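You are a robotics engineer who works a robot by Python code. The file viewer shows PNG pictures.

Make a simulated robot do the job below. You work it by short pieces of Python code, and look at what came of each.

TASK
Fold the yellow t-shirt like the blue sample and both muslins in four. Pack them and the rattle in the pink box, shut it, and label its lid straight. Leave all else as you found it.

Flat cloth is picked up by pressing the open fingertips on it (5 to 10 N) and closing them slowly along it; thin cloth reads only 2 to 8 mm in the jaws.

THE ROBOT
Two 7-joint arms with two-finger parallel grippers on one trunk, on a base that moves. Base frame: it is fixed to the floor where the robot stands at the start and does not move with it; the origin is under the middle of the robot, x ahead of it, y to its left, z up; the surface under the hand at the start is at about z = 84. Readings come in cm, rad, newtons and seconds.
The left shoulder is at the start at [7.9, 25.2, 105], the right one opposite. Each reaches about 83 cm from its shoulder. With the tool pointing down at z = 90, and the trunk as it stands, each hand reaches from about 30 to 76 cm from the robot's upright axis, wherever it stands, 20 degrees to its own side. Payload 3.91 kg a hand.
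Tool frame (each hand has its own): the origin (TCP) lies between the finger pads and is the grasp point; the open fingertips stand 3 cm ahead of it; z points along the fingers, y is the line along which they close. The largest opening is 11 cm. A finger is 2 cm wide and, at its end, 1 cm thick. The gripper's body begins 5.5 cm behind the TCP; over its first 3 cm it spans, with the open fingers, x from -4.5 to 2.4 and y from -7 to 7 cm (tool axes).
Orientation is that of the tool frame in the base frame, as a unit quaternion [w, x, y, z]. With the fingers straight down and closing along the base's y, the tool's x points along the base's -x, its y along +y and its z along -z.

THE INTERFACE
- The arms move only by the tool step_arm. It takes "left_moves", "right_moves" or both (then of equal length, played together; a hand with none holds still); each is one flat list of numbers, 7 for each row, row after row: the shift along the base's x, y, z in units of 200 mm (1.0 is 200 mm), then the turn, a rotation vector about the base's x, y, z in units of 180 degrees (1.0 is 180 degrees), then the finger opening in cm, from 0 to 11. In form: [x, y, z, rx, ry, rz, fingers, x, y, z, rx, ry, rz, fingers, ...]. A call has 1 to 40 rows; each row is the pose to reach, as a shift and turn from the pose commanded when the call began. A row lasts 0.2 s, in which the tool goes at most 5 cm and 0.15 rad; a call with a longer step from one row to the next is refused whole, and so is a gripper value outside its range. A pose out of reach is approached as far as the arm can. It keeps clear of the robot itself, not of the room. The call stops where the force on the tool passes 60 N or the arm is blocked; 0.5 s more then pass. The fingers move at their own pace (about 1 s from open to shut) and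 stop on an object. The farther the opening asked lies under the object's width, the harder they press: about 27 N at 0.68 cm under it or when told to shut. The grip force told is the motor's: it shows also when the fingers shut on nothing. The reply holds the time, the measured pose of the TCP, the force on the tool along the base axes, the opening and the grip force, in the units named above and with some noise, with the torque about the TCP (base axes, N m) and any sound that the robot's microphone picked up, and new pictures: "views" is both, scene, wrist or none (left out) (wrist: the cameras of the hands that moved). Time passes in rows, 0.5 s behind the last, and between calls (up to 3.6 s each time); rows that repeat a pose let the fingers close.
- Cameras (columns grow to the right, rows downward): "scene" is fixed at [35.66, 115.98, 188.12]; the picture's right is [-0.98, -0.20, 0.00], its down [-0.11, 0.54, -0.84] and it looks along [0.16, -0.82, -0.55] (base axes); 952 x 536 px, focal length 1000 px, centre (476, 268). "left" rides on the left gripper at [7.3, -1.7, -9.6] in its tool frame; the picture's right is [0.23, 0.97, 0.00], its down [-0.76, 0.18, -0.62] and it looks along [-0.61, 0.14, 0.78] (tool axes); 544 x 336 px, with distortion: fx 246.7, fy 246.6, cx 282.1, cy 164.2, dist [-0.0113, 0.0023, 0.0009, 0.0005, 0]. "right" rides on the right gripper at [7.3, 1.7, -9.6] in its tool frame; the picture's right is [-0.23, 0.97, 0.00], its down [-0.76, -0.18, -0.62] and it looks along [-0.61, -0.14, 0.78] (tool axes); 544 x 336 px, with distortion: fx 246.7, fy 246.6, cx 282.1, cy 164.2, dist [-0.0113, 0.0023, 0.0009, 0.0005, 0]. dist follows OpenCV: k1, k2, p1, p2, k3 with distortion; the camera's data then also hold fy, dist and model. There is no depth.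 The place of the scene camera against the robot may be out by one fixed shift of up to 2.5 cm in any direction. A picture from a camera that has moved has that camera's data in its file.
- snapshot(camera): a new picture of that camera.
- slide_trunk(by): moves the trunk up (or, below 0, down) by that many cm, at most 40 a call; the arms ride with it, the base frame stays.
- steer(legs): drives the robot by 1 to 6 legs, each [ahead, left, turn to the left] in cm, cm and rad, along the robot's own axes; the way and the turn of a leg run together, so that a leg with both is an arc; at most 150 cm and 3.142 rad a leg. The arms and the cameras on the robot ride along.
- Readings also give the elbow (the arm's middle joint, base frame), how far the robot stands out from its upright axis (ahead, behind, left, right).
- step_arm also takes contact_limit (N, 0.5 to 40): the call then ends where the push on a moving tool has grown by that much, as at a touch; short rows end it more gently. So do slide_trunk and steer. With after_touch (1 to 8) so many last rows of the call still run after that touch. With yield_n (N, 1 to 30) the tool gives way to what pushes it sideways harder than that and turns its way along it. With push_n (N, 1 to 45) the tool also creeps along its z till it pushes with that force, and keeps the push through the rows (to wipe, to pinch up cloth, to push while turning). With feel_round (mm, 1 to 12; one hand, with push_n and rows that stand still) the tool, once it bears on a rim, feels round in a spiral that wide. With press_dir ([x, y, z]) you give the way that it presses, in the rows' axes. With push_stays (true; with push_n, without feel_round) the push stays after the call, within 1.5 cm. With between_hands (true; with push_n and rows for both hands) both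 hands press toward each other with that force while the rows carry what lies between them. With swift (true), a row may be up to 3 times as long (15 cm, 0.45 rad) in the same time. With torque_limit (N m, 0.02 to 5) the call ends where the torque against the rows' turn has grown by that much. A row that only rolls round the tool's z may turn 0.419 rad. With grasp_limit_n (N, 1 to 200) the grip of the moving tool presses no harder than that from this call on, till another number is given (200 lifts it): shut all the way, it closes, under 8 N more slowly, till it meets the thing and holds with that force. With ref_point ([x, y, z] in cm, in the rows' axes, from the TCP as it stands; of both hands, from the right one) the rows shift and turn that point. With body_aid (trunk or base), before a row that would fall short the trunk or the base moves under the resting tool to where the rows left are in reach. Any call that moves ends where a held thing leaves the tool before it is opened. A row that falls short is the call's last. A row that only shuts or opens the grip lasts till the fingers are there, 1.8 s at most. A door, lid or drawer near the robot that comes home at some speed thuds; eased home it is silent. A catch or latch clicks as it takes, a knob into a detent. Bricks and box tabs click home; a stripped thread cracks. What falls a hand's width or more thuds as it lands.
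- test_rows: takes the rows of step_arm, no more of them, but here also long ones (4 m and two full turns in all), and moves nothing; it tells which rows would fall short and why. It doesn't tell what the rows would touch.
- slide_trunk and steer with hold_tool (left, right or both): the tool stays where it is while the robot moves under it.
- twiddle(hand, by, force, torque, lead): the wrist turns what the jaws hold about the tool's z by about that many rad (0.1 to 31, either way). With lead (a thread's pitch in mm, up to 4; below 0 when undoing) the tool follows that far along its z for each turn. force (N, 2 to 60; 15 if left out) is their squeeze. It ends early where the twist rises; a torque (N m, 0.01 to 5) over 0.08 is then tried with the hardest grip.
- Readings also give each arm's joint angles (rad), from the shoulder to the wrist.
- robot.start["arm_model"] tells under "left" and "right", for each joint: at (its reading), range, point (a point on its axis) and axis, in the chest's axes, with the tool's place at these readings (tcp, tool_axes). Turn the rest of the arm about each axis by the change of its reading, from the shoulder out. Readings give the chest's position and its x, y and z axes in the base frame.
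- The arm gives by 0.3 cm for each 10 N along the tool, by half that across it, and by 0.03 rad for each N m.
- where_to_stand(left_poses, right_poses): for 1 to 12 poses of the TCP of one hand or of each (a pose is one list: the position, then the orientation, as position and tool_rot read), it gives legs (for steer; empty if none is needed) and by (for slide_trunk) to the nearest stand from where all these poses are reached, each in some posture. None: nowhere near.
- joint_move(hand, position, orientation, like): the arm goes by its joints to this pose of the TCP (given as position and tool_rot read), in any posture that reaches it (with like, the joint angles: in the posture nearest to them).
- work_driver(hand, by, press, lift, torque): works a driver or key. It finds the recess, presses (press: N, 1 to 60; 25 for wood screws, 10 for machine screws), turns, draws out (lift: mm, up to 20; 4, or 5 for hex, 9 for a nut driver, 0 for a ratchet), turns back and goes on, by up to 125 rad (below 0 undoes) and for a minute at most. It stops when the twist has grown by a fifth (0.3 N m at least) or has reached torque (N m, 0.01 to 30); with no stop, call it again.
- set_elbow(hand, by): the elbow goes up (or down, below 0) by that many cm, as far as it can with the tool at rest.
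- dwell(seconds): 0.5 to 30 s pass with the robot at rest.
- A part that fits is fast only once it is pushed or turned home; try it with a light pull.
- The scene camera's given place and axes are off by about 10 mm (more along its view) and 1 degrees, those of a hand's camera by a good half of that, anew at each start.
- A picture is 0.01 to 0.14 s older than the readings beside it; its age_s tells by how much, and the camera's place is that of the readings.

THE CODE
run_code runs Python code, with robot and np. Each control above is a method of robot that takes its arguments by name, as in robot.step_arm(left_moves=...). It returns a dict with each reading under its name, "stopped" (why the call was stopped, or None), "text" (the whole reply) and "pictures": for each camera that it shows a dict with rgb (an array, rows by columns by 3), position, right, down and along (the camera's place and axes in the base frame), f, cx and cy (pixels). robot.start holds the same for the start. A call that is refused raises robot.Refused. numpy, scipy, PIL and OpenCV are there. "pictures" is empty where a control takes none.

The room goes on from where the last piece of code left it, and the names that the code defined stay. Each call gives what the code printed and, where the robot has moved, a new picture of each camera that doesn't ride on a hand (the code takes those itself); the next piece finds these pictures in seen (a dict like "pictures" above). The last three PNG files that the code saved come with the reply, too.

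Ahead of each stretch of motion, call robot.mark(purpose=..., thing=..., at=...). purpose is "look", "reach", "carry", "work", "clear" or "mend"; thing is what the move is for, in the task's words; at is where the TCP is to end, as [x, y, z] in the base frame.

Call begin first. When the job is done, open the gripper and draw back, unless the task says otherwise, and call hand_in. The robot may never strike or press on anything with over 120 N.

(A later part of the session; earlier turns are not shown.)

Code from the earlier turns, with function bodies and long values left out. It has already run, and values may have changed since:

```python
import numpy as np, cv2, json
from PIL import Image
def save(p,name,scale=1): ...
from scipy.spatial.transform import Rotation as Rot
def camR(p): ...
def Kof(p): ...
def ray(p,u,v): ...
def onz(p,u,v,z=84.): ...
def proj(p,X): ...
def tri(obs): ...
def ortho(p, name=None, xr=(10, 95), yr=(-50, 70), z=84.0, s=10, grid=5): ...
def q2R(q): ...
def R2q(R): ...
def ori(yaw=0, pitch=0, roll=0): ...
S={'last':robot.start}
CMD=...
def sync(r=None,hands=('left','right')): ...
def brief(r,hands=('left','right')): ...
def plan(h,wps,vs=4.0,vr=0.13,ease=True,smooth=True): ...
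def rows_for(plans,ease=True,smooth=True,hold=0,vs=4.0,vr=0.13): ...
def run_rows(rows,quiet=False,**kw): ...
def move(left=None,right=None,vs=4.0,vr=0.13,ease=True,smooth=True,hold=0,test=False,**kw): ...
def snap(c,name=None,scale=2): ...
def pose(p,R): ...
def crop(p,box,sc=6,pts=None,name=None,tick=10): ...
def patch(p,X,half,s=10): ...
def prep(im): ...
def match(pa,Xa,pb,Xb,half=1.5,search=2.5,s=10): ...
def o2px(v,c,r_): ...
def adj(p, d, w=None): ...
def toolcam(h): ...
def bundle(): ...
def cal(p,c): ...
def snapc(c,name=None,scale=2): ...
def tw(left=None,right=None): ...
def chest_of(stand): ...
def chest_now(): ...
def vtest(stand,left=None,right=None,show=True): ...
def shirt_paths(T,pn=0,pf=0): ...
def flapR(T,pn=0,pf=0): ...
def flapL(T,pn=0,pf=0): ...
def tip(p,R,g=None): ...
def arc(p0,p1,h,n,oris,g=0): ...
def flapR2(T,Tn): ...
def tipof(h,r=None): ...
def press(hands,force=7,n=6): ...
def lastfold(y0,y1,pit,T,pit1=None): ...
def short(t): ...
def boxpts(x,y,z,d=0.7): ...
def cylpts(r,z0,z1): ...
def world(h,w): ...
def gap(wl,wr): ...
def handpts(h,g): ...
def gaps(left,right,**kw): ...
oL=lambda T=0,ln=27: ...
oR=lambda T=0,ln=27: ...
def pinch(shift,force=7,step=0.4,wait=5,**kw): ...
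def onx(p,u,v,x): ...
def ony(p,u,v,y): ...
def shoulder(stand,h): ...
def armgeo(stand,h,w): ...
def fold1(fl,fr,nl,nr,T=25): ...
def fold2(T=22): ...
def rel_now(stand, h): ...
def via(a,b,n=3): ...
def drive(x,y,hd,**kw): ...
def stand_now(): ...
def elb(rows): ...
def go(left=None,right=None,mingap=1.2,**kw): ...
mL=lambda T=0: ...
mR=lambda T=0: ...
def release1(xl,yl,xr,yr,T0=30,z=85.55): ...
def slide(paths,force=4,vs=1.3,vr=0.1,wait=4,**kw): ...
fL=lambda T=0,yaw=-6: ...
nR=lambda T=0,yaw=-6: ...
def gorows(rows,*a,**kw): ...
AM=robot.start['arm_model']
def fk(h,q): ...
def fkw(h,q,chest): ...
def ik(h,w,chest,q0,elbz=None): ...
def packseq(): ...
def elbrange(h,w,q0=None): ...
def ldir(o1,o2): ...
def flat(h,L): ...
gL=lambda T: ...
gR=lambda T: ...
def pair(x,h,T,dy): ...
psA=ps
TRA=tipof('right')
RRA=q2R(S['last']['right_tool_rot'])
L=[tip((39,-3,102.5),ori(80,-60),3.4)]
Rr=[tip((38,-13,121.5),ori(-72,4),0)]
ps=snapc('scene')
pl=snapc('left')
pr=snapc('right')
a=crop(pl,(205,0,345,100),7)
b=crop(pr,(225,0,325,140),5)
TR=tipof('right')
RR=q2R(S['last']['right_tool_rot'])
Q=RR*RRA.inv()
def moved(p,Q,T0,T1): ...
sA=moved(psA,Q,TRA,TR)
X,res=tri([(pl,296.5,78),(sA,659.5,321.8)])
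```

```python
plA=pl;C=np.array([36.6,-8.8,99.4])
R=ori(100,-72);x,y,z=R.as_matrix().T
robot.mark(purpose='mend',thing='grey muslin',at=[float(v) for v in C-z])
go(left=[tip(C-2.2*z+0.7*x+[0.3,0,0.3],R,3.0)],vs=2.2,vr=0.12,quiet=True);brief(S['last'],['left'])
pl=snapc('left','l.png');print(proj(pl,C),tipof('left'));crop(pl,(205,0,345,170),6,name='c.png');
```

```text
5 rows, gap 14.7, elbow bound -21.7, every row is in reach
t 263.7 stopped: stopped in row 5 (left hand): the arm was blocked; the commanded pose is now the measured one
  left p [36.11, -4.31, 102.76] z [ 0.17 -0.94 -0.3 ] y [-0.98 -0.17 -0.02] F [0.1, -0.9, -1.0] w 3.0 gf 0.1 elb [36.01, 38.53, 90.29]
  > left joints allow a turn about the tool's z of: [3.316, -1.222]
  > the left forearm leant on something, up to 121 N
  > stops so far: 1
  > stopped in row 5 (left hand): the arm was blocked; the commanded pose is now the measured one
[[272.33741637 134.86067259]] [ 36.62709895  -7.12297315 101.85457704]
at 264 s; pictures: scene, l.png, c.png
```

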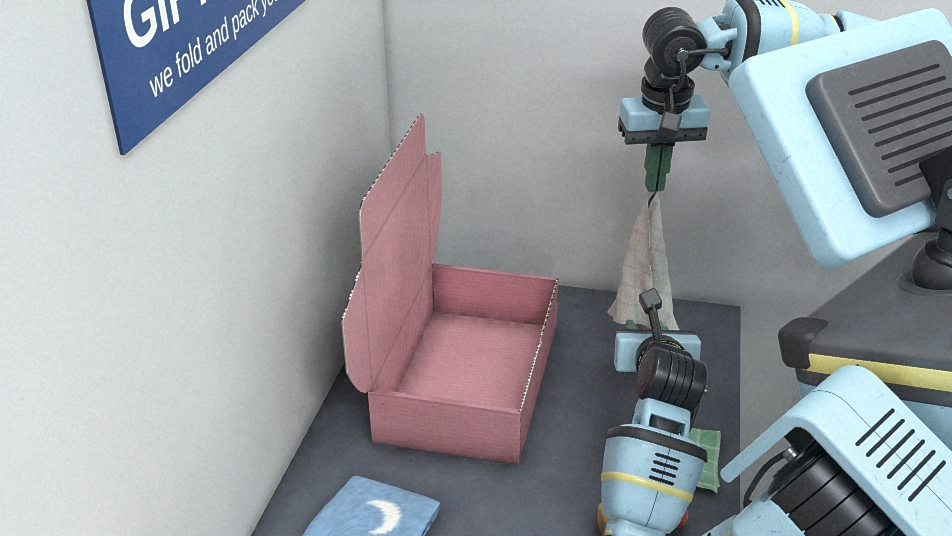

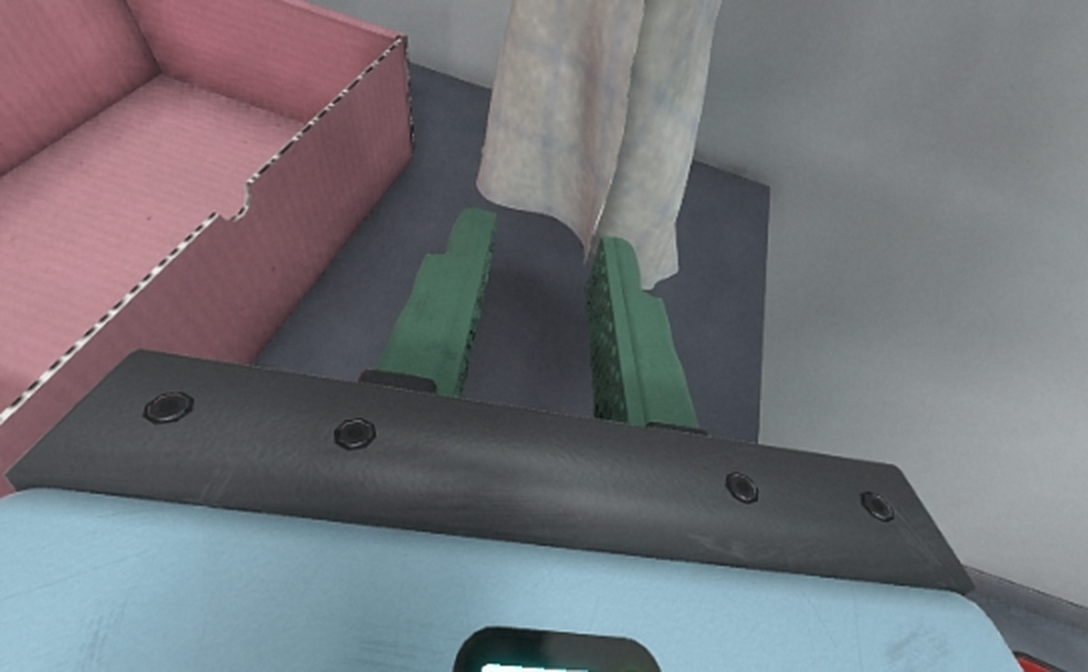

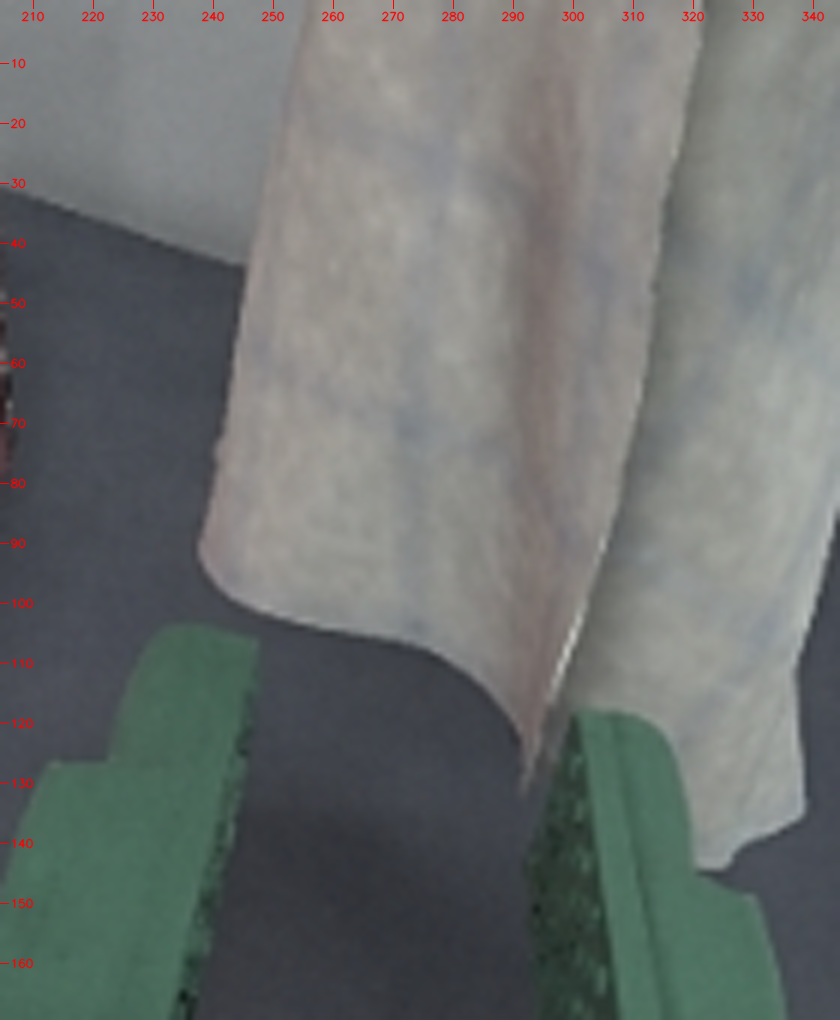

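```python
print(S['last']['text'])
q=np.array(S['last']['left_joint angles']);print(q,AM['left']['range'])
w=(CMD['left']['p'],CMD['left']['R'],3)
print(elbrange('left',w))
for yaw,T in[(100,-72),(95,-68),(90,-64),(85,-60),(80,-60),(80,-55),(70,-60),(70,-70),(60,-70)]:
    w=tip((36.6,-7,102),ori(yaw,T),3);print(yaw,T,elbrange('left',w))
print(stand_now())
```

```text
time_s: 263.7
left_position: [36.11, -4.31, 102.76]
left_tool_rot: [0.373, 0.614, -0.523, 0.458]
left_ft_force: [0.1, -0.9, -1.0]
left_wrist_torque: [-0.12, 0.01, -0.04]
left_width: 3.0
left_grip_force: 0.1
left_joint angles: [0.838, 0.278, -0.763, 2.225, -2.854, 1.063, 0.298]
left_elbow: [36.01, 38.53, 90.29]
right_position: [37.28, -12.94, 124.32]
right_tool_rot: [0.033, 0.584, 0.811, -0.016]
right_ft_force: [0.2, 0.1, -0.1]
right_wrist_torque: [-0.03, 0.03, 0.01]
right_width: 0.17
right_grip_force: 27.1
right_joint angles: [2.684, 0.232, -1.997, 1.258, -0.901, 1.602, -1.625]
right_elbow: [7.12, -17.59, 139.8]
left joints allow a turn about the tool's z of: [3.316, -1.222]
the left forearm leant on something, up to 121 N
trunk travel left (down, up): [-44.5, 6.9]
robot x, y, heading: [-0.1, 24.33, -0.616]
stands out: [57.0, 28.0, 40.0, 38.0]
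chest position: [1.91, 22.58, 119.23]
chest axes: [[0.7609, -0.5365, -0.3649], [0.5773, 0.8165, 0.0033], [0.2961, -0.2132, 0.931]]
stops so far: 1
stopped in row 5 (left hand): the arm was blocked; the commanded pose is now the measured one
[ 0.838  0.278 -0.763  2.225 -2.854  1.063  0.298] [[-1.15192, 2.96706], [-0.40143, 2.56563], [-2.56563, 2.56563], [0.03491, 2.51327], [-2.86234, 2.86234], [-2.00713, 2.00713], [-3.00197, 3.00197]]
(array([43.5, 40.2, 97.1]), np.float64(0.77), array([ 1.12,  0.48, -1.03,  2.22, -2.86,  0.97,  0.66]))
100 -72 (array([45.1, 40.3, 99.1]), np.float64(0.73), array([ 1.2 ,  0.52, -1.11,  2.23, -2.86,  0.96,  0.77]))
95 -68 (array([ 50.8,  39.6, 113. ]), np.float64(0.32), array([ 1.75,  0.62, -1.64,  2.2 , -2.86,  0.77,  1.23]))
90 -64 (array([ 51. ,  38.2, 121.6]), np.float64(0.15), array([ 2.08,  0.58, -1.95,  2.16, -2.86,  0.59,  1.46]))
85 -60 (array([ 49.8,  36.8, 127.2]), np.float64(0.08), array([ 2.28,  0.51, -2.14,  2.11, -2.86,  0.4 ,  1.58]))
80 -60 (array([ 49.8,  37.2, 127.4]), np.float64(0.07), array([ 2.29,  0.52, -2.16,  2.07, -2.86,  0.27,  1.53]))
80 -55 (array([ 47.8,  35. , 131.9]), np.float64(0.04), array([ 2.44,  0.42, -2.28,  2.05, -2.86,  0.21,  1.68]))
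70 -60 (array([ 44.6,  31.6, 135.8]), np.float64(0.01), array([ 2.58,  0.26, -2.57,  1.97, -1.44, -0.38,  0.26]))
70 -70 (array([ 46.6,  32.4, 132.8]), np.float64(0.02), array([ 2.48,  0.31, -2.57,  1.98, -1.37, -0.54,  0.07]))
60 -70 (array([ 46.9,  32.1, 131.9]), np.float64(0.02), array([ 2.45,  0.31, -2.57,  1.84,  1.29,  0.6 , -2.68]))
(-0.1, 24.33, np.float64(-35.29420018005871), 119.23)
at 264 s; pictures: none, as the robot has not moved
```

```python
robot.mark(purpose='mend',thing='left arm off the table',at=[36.1,-4.3,107.8])
r=robot.slide_trunk(by=5);brief(r);sync(r);print(r['text'])
ps=snapc('scene','s.png')
```

```text
t 265.1 stopped: None
  left p [36.52, -4.3, 107.78] z [ 0.17 -0.94 -0.3 ] y [-0.99 -0.17 -0.02] F [-0.2, -0.9, -1.0] w 3.0 gf 0.0 elb [30.5, 37.9, 94.71]
  right p [37.8, -12.89, 129.31] z [ 0.03 -0.07 -1.  ] y [0.95 0.32 0.01] F [-0.2, 0.4, 0.2] w 0.17 gf 26.6 elb [8.79, -18.31, 138.21]
  > the left forearm leant on something, up to 75 N
  > stops so far: 1
time_s: 265.1
left_position: [36.52, -4.3, 107.78]
left_tool_rot: [0.374, 0.613, -0.524, 0.458]
left_ft_force: [-0.2, -0.9, -1.0]
left_wrist_torque: [-0.13, 0.02, -0.02]
left_width: 3.0
left_grip_force: 0.0
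left_joint angles: [0.611, 0.157, -0.63, 2.122, -2.786, 1.049, 0.08]
left_elbow: [30.5, 37.9, 94.71]
right_position: [37.8, -12.89, 129.31]
right_tool_rot: [0.032, 0.584, 0.811, -0.019]
right_ft_force: [-0.2, 0.4, 0.2]
right_wrist_torque: [-0.06, -0.01, 0.02]
right_width: 0.17
right_grip_force: 26.6
right_joint angles: [2.211, 0.227, -1.532, 1.114, -1.318, 1.864, -1.587]
right_elbow: [8.79, -18.31, 138.21]
the left forearm leant on something, up to 75 N
trunk travel left (down, up): [-49.5, 1.9]
robot x, y, heading: [-0.06, 24.32, -0.616]
stands out: [57.0, 28.0, 36.0, 37.0]
chest position: [-0.06, 24.46, 124.67]
chest axes: [[0.7988, -0.5652, -0.206], [0.5776, 0.8163, 0.0001], [0.1681, -0.1191, 0.9786]]
stops so far: 1
at 265 s; pictures: scene, s.png
```

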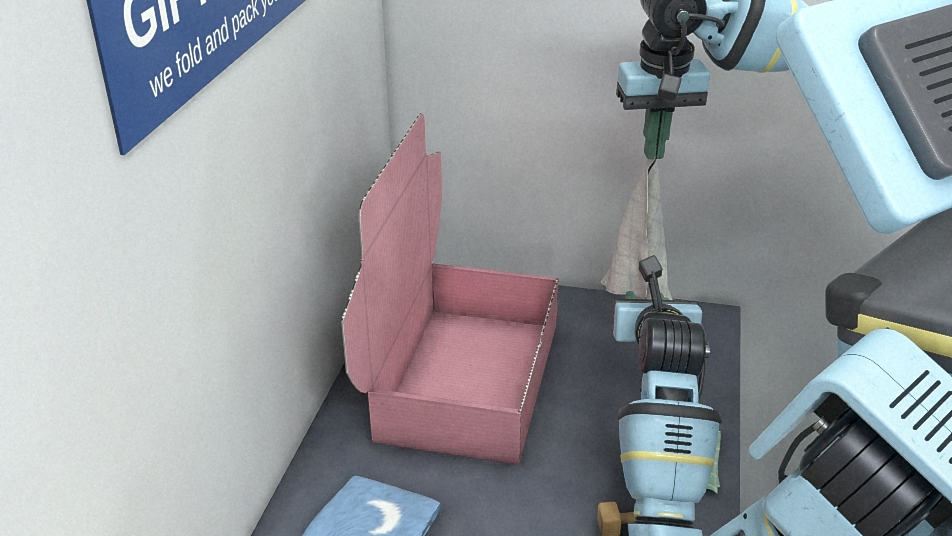

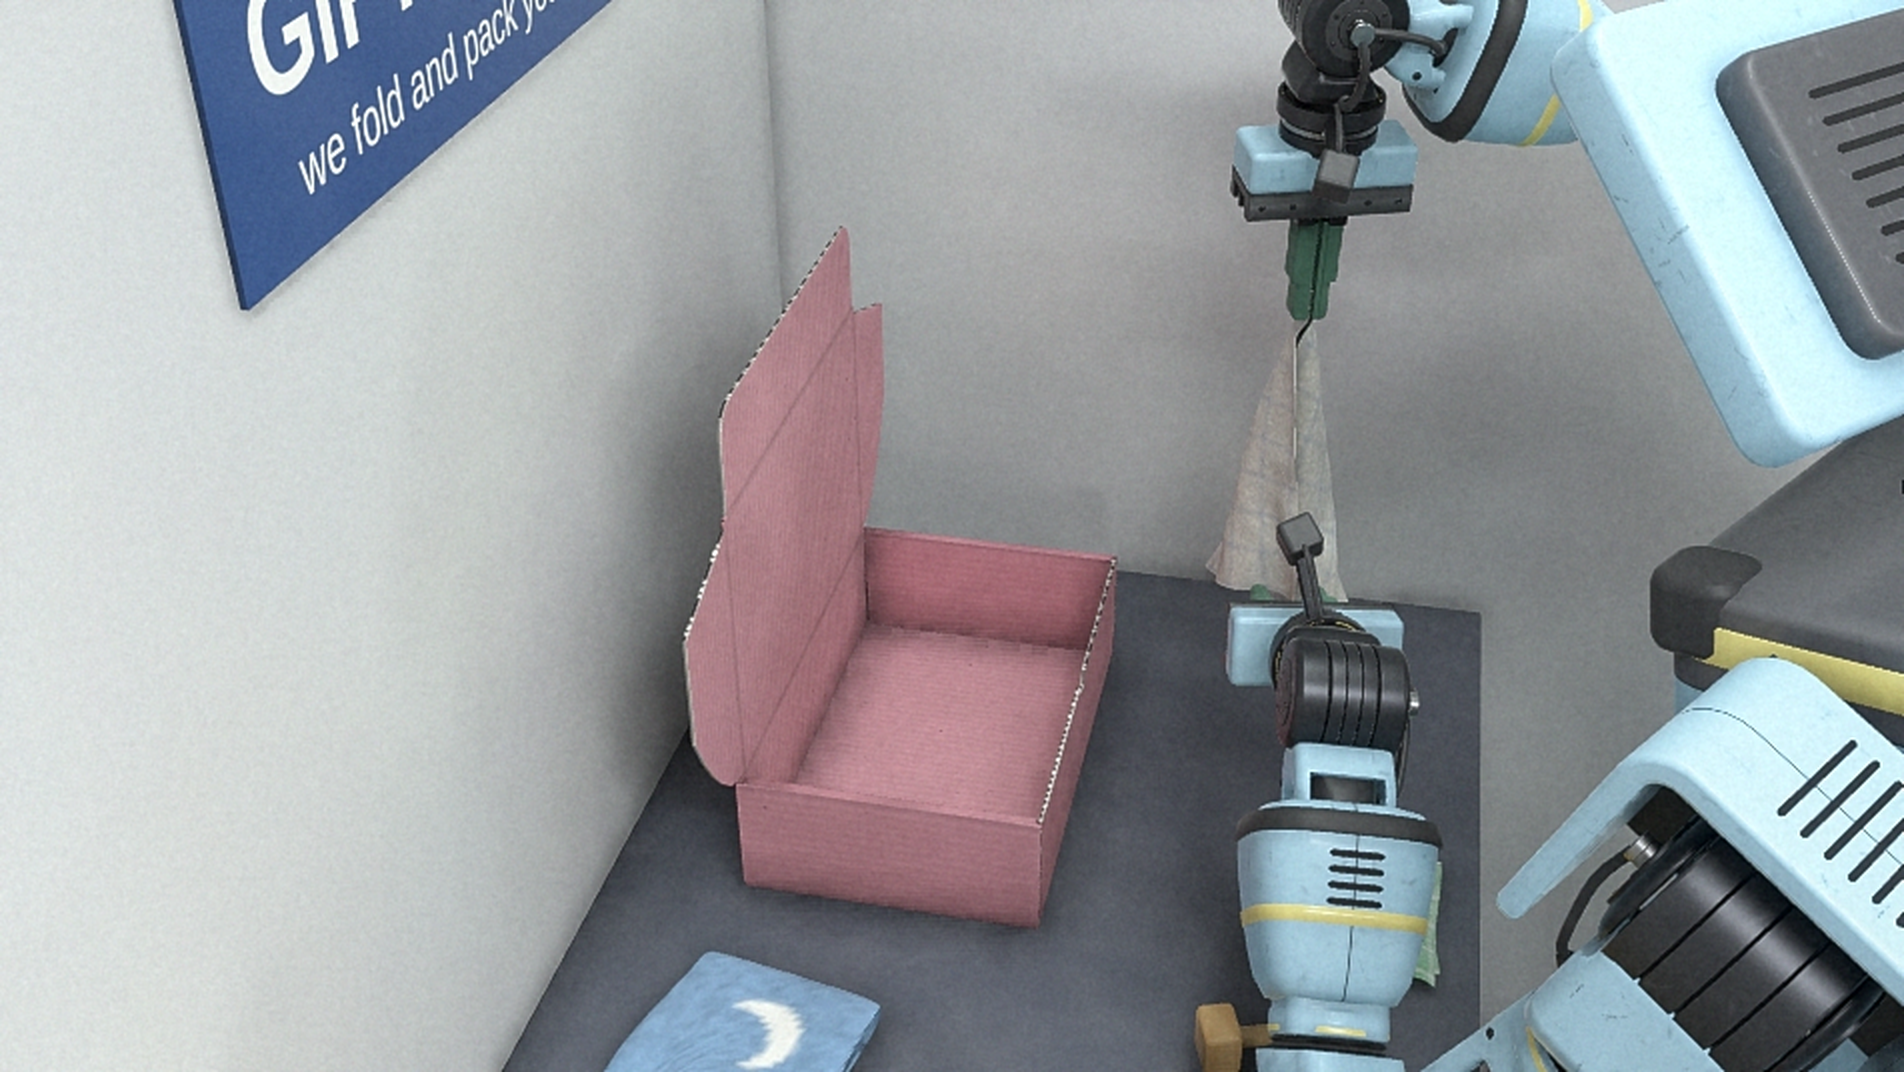

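```python
def elbow_circle(h,w,n=72):
    ch=chest_now();q=np.array(S['last'][h+'_joint angles']);p,R,pts=fkw(h,q,ch)
    s=np.array(pts[1]);a=np.linalg.norm(pts[3]-s);wr0=p-19*R.apply([0,0,1]);b=np.linalg.norm(wr0-pts[3])
    wr=w[0]-19*w[1].apply([0,0,1]);d=np.linalg.norm(wr-s);u=(wr-s)/d
    t=(a*a-b*b+d*d)/(2*d);Rr=np.sqrt(max(a*a-t*t,0))
    e1=np.cross(u,[0,0,1]);e1/=np.linalg.norm(e1);e2=np.cross(e1,u)
    th=np.linspace(0,2*np.pi,n,endpoint=False)
    return s+u*t+Rr*(np.outer(np.cos(th),e2)+np.outer(np.sin(th),e1)),d
def elbcheck(rows):
    for h,L in rows.items():
        q=np.array(S['last'][h+'_joint angles']);out=[]
        for i in np.unique(np.round(np.linspace(0,len(L)-1,min(len(L),8))).astype(int)):
            w=L[i];c,d=elbow_circle(h,w);q,e,el=ik(h,w,chest_now(),q,c[:,2].max())
            out.append('%d: low %.0f up %.0f j5 %.2f j6 %.2f j7 %.2f e%.1f d%.0f'%(i,c[:,2].min(),el[2],q[4],q[5],q[6],e,d))
        print(h,'\n  '+'\n  '.join(out))
pl=snapc('left','l.png');TR2=tipof('right');RR2=q2R(S['last']['right_tool_rot']);Q=RR2*RR.inv()
lA=moved(plA,Q,TR,TR2)
crop(pl,(235,60,345,170),8,name='c.png')
print(proj(pl,TR2+Q.apply(C-TR)),tipof('left'))
c,d=elbow_circle('left',(CMD['left']['p'],CMD['left']['R']));print(c[c[:,2].argmin()],d)
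```

```text
[[278.46132541 133.73418421]] [ 37.02867563  -7.11556623 106.87787147]
[21.91711656 33.62123074 93.00095069] 36.52670726770112
at 269 s; pictures: l.png, c.png
```

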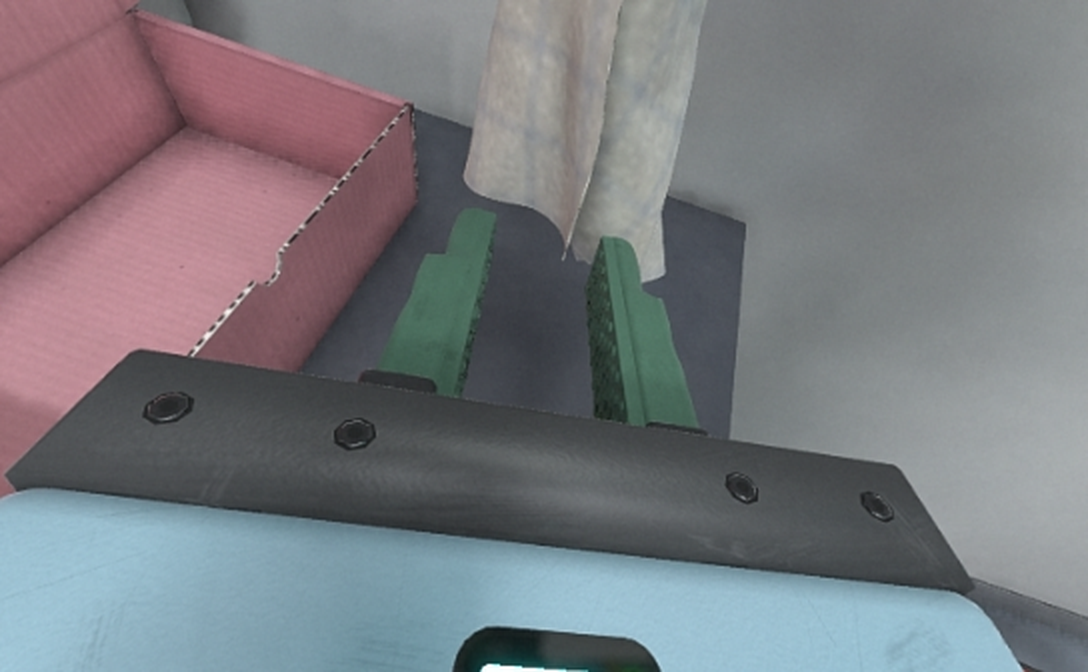

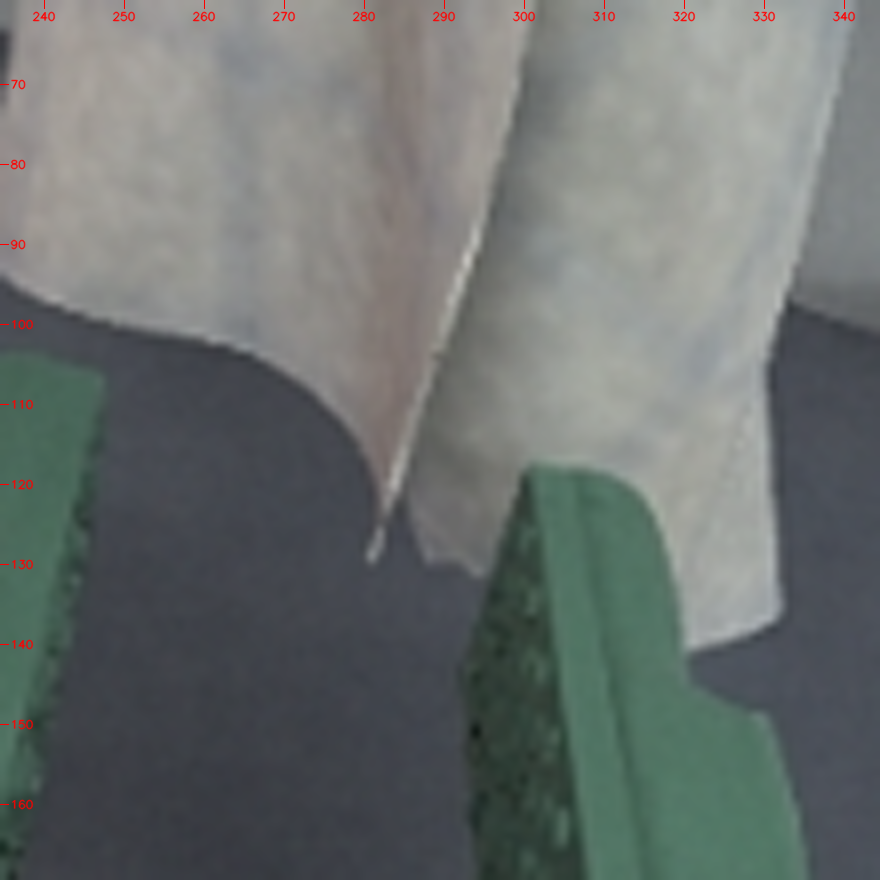

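```python
C,res=tri([(pl,281,130),(lA,296.5,78)]);print(C,res)
print('lobe',tri([(pl,320,141),(lA,318,82)]))
R=ori(88,-58);x,y,z=R.as_matrix().T
T=C+1.8*z+0.4*x+np.array([0.2,0,0.3])
rows=rows_for({'left':plan('left',[tip(T-3*z,R,2.8),tip(T,R,2.6)],1.2,0.05)})
elbcheck(rows);gorows(rows,dry=True);print(T)
```

```text
[ 36.43295004  -8.69109311 105.25377098] [array([ 0. , -0.1]), array([-0. ,  0.1])]
lobe (array([ 33.004397  , -11.69648524, 101.89218433]), [array([-1.6,  2.3]), array([ 1.1, -2.4])])
left 
  0: low 93 up 109 j5 -2.86 j6 0.84 j7 0.88 e0.5 d37
  1: low 93 up 115 j5 -2.86 j6 0.78 j7 1.08 e0.4 d37
  3: low 94 up 124 j5 -2.86 j6 0.65 j7 1.38 e0.2 d38
  4: low 95 up 127 j5 -2.86 j6 0.58 j7 1.48 e0.2 d38
  6: low 96 up 133 j5 -2.86 j6 0.43 j7 1.64 e0.1 d39
  7: low 96 up 134 j5 -2.86 j6 0.38 j7 1.68 e0.1 d40
  9: low 96 up 133 j5 -2.86 j6 0.37 j7 1.68 e0.1 d42
  10: low 96 up 132 j5 -2.86 j6 0.37 j7 1.67 e0.1 d42
11 rows, gap 9.0, elbow bound -20.9, every row is in reach
NOT MOVED
[ 36.57227886 -10.42848837 104.93913554]
at 269 s; pictures: scene
```

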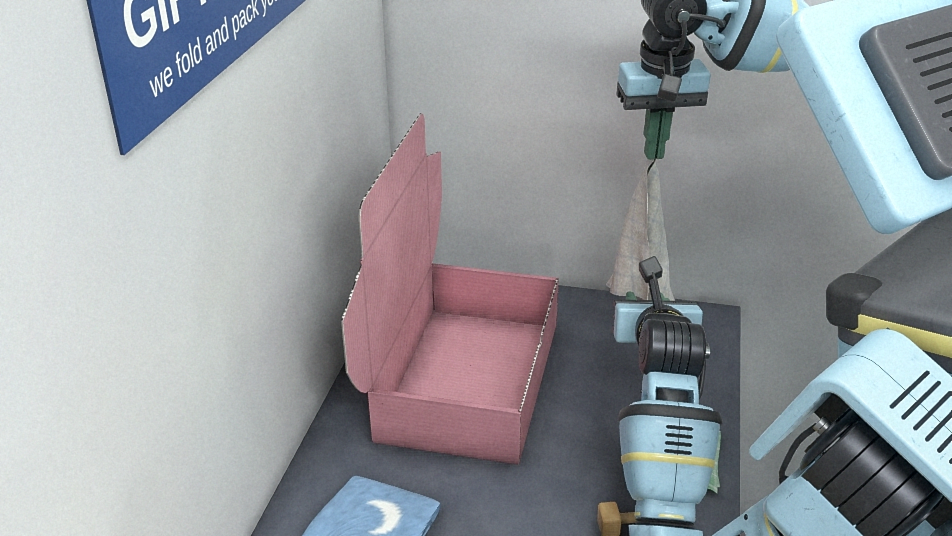

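```python
robot.mark(purpose='mend',thing='grey muslin',at=[float(v) for v in T-3*z])
gorows(rows,quiet=True);brief(S['last'])
pl2=snapc('left','l.png');print(proj(pl2,C),tipof('left'));crop(pl2,(235,60,345,170),8,name='c.png');
```

```text
11 rows, gap 9.0, elbow bound -20.9, every row is in reach
t 271.4 stopped: None
  left p [36.6, -7.88, 106.51] z [-0.03 -0.85 -0.53] y [-1.    0.03  0.  ] F [0.0, -0.8, -0.4] w 2.7 gf 0.0 elb [35.3, 33.6, 99.0]
  right p [37.77, -12.86, 129.33] z [ 0.03 -0.07 -1.  ] y [0.95 0.32 0.01] F [-0.1, 0.0, -0.3] w 0.17 gf 26.8 elb [8.79, -18.31, 138.21]
  > left joints allow a turn about the tool's z of: [4.538, -1.222]
  > stops so far: 1
[[271.38905458 153.10941394]] [ 36.51470474 -10.42649283 104.92630211]
at 272 s; pictures: scene, l.png, c.png
```

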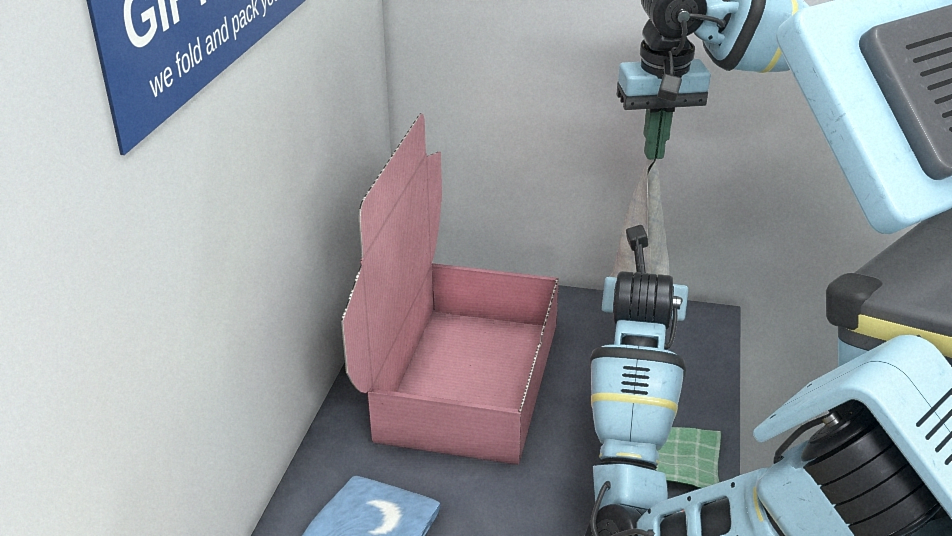

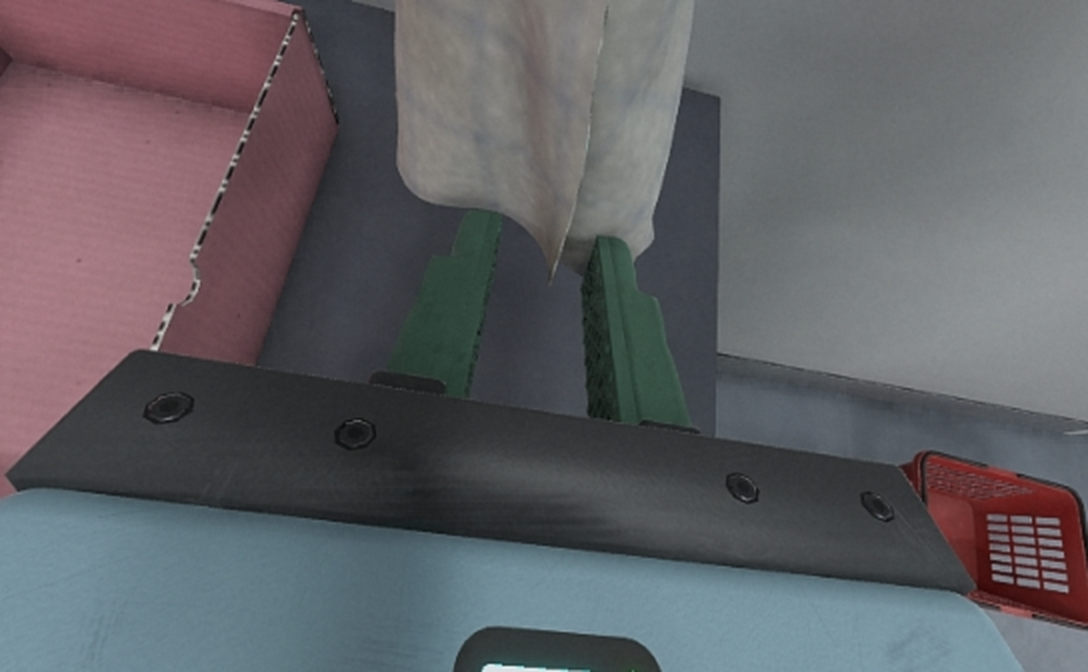

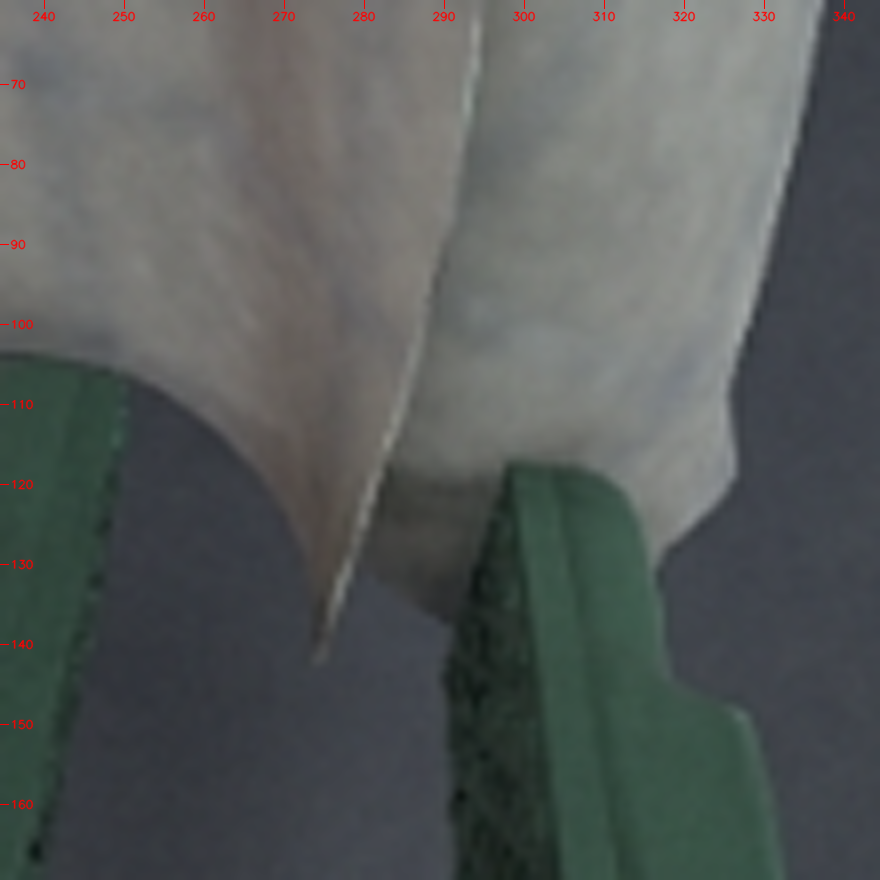

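```python
c=CMD['left']
r=run_rows({'left':[(c['p'],c['R'],0.)]*2},quiet=True); brief(r); CMD['left']['g']=0
pl2=snapc('left','l.png');crop(pl2,(235,60,345,170),8,name='c.png')
# plan the stretch
hR=lambda T=0,yaw=0,p=40:Rot.from_euler('z',yaw,degrees=True)*Rot.from_euler('x',T,degrees=True)*ori(-180,-p)
hL=lambda T=0,yaw=0,p=12:ori(yaw,p,T)
print(hR().as_matrix().round(2))
L=[tip((42,-8,109),ori(62,-32),0),tip((46,-8,114),ori(28,-8),0),tip((47.4,-8.5,113),hL(),0)]
Rr=[tip((33,-12,124),ori(-112,-4),0),tip((27.5,-10,118),ori(-150,-20),0),tip((26.4,-8.5,113),hR(),0)]
rows=rows_for({'left':plan('left',L,2.5,0.12),'right':plan('right',Rr,2.5,0.12)},hold=1)
print([round(float(np.linalg.norm(a[0]+3*a[1].apply([0,0,1])-b[0]-3*b[1].apply([0,0,1]))),1) for a,b in zip(rows['left'],rows['right'])])
elbcheck(rows);gorows(rows,dry=True)
```

```text
t 272.9 stopped: None
  left p [36.6, -7.87, 106.49] z [-0.03 -0.85 -0.53] y [-1.    0.03  0.  ] F [0.1, -0.6, -0.4] w 0.15 gf 26.3 elb [35.3, 33.6, 99.0]
  right p [37.78, -12.86, 129.32] z [ 0.03 -0.07 -1.  ] y [0.95 0.32 0.01] F [-0.3, 0.0, -0.1] w 0.17 gf 26.7 elb [8.79, -18.31, 138.21]
  > left joints allow a turn about the tool's z of: [4.538, -1.222]
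  > stops so far: 1
[[ 0.77  0.    0.64]
 [ 0.   -1.    0.  ]
 [ 0.64 -0.   -0.77]]
[21.2, 20.5, 19.8, 19.2, 18.6, 18.2, 17.9, 17.5, 17.3, 17.4, 17.8, 18.5, 19.0, 19.4, 19.8, 20.3, 20.6, 20.9, 21.0, 21.0]
left 
  0: low 97 up 135 j5 -2.86 j6 0.28 j7 1.72 e0.0 d43
  3: low 102 up 143 j5 -2.61 j6 -0.25 j7 1.59 e0.0 d47
  5: low 106 up 143 j5 -2.86 j6 -0.48 j7 1.76 e2.7 d51
  8: low 112 up 143 j5 -2.86 j6 -0.71 j7 1.60 e9.1 d56
  11: low 119 up 145 j5 -2.86 j6 -0.88 j7 1.44 e15.2 d60
  14: low 121 up 148 j5 -2.86 j6 -0.74 j7 1.24 e19.9 d61
  16: low 120 up 152 j5 -2.86 j6 -0.57 j7 1.19 e21.4 d61
  19: low 118 up 151 j5 -2.86 j6 -0.48 j7 1.05 e21.9 d60
right 
  0: low 124 up 149 j5 -0.38 j6 1.42 j7 -1.92 e0.0 d57
  3: low 122 up 150 j5 -0.35 j6 1.38 j7 -1.58 e0.0 d55
  5: low 120 up 151 j5 -0.33 j6 1.32 j7 -1.35 e0.0 d54
  8: low 116 up 152 j5 -0.33 j6 1.12 j7 -1.02 e0.0 d49
  11: low 111 up 151 j5 -0.43 j6 0.85 j7 -0.63 e0.0 d43
  14: low 106 up 150 j5 -0.78 j6 0.54 j7 -0.07 e0.0 d36
  16: low 102 up 149 j5 -1.40 j6 0.40 j7 0.69 e0.0 d31
  19: low 99 up 149 j5 -2.03 j6 0.43 j7 1.42 e0.0 d28
20 rows, gap 5.9, elbow bound -31.7, every row is in reach
NOT MOVED
at 273 s; pictures: scene, l.png, c.png
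```

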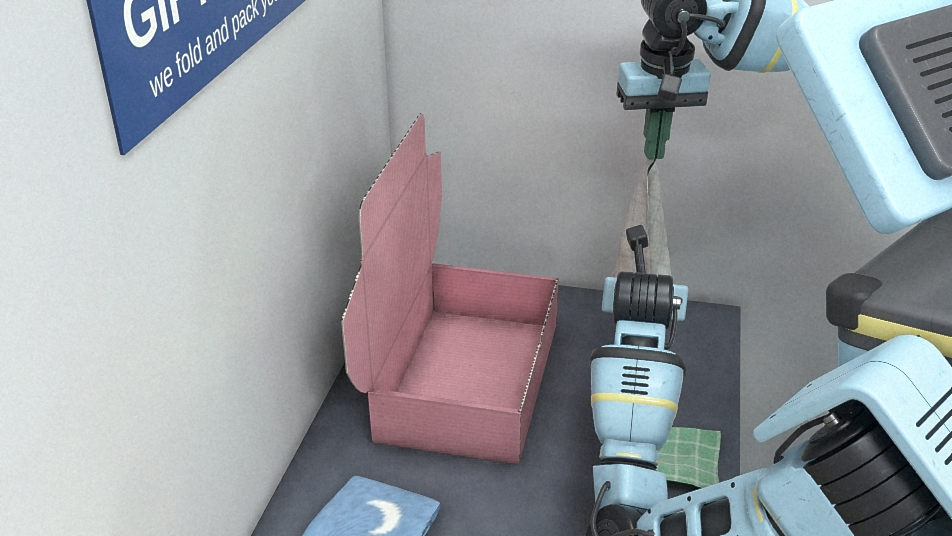

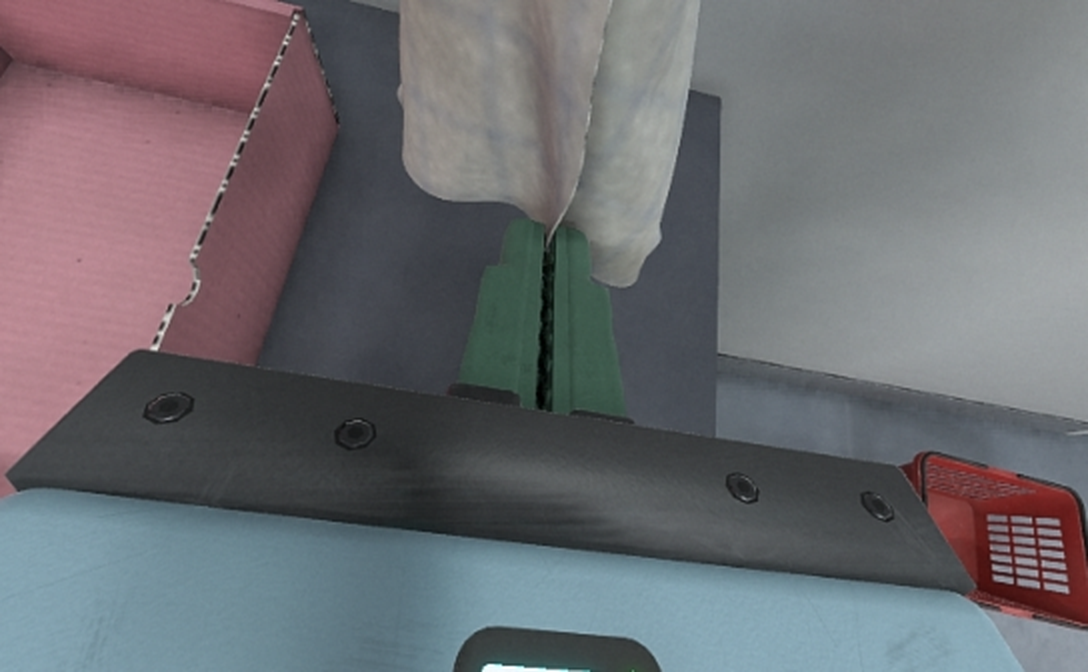

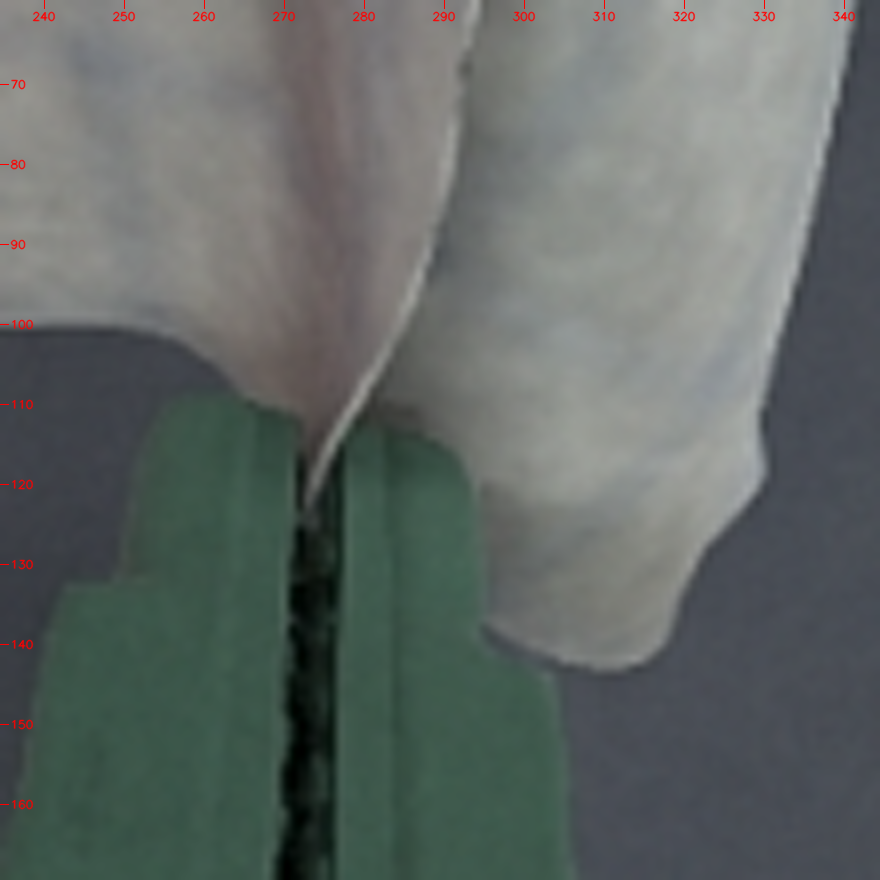

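```python
robot.mark(purpose='mend',thing='grey muslin',at=[46.8,-8.5,116])
gorows(rows,quiet=True);brief(S['last']);print(tipof('left'),tipof('right'))
ps=snapc('scene','s.png');pl=snapc('left','l.png'); pr=snapc('right','r.png')
```

```text
20 rows, gap 5.9, elbow bound -31.7, every row is in reach
t 277.5 stopped: None
  left p [46.75, -8.43, 115.88] z [ 0.2  -0.   -0.98] y [-0.01  1.   -0.  ] F [-1.2, -0.2, -0.2] w 0.15 gf 26.8 elb [40.71, 21.6, 127.31]
  right p [24.5, -8.38, 115.34] z [ 0.64 -0.   -0.77] y [-0. -1.  0.] F [0.6, 0.1, -0.2] w 0.17 gf 27.1 elb [-9.92, -29.71, 131.4]
  > left joints allow a turn about the tool's z of: [1.396, -4.712]
  > right joints allow a turn about the tool's z of: [2.094, -4.363]
  > stops so far: 1
[ 47.35871469  -8.43948774 112.94241997] [ 26.4277711   -8.39332442 113.0414089 ]
at 279 s; pictures: scene, s.png, l.png, r.png
```

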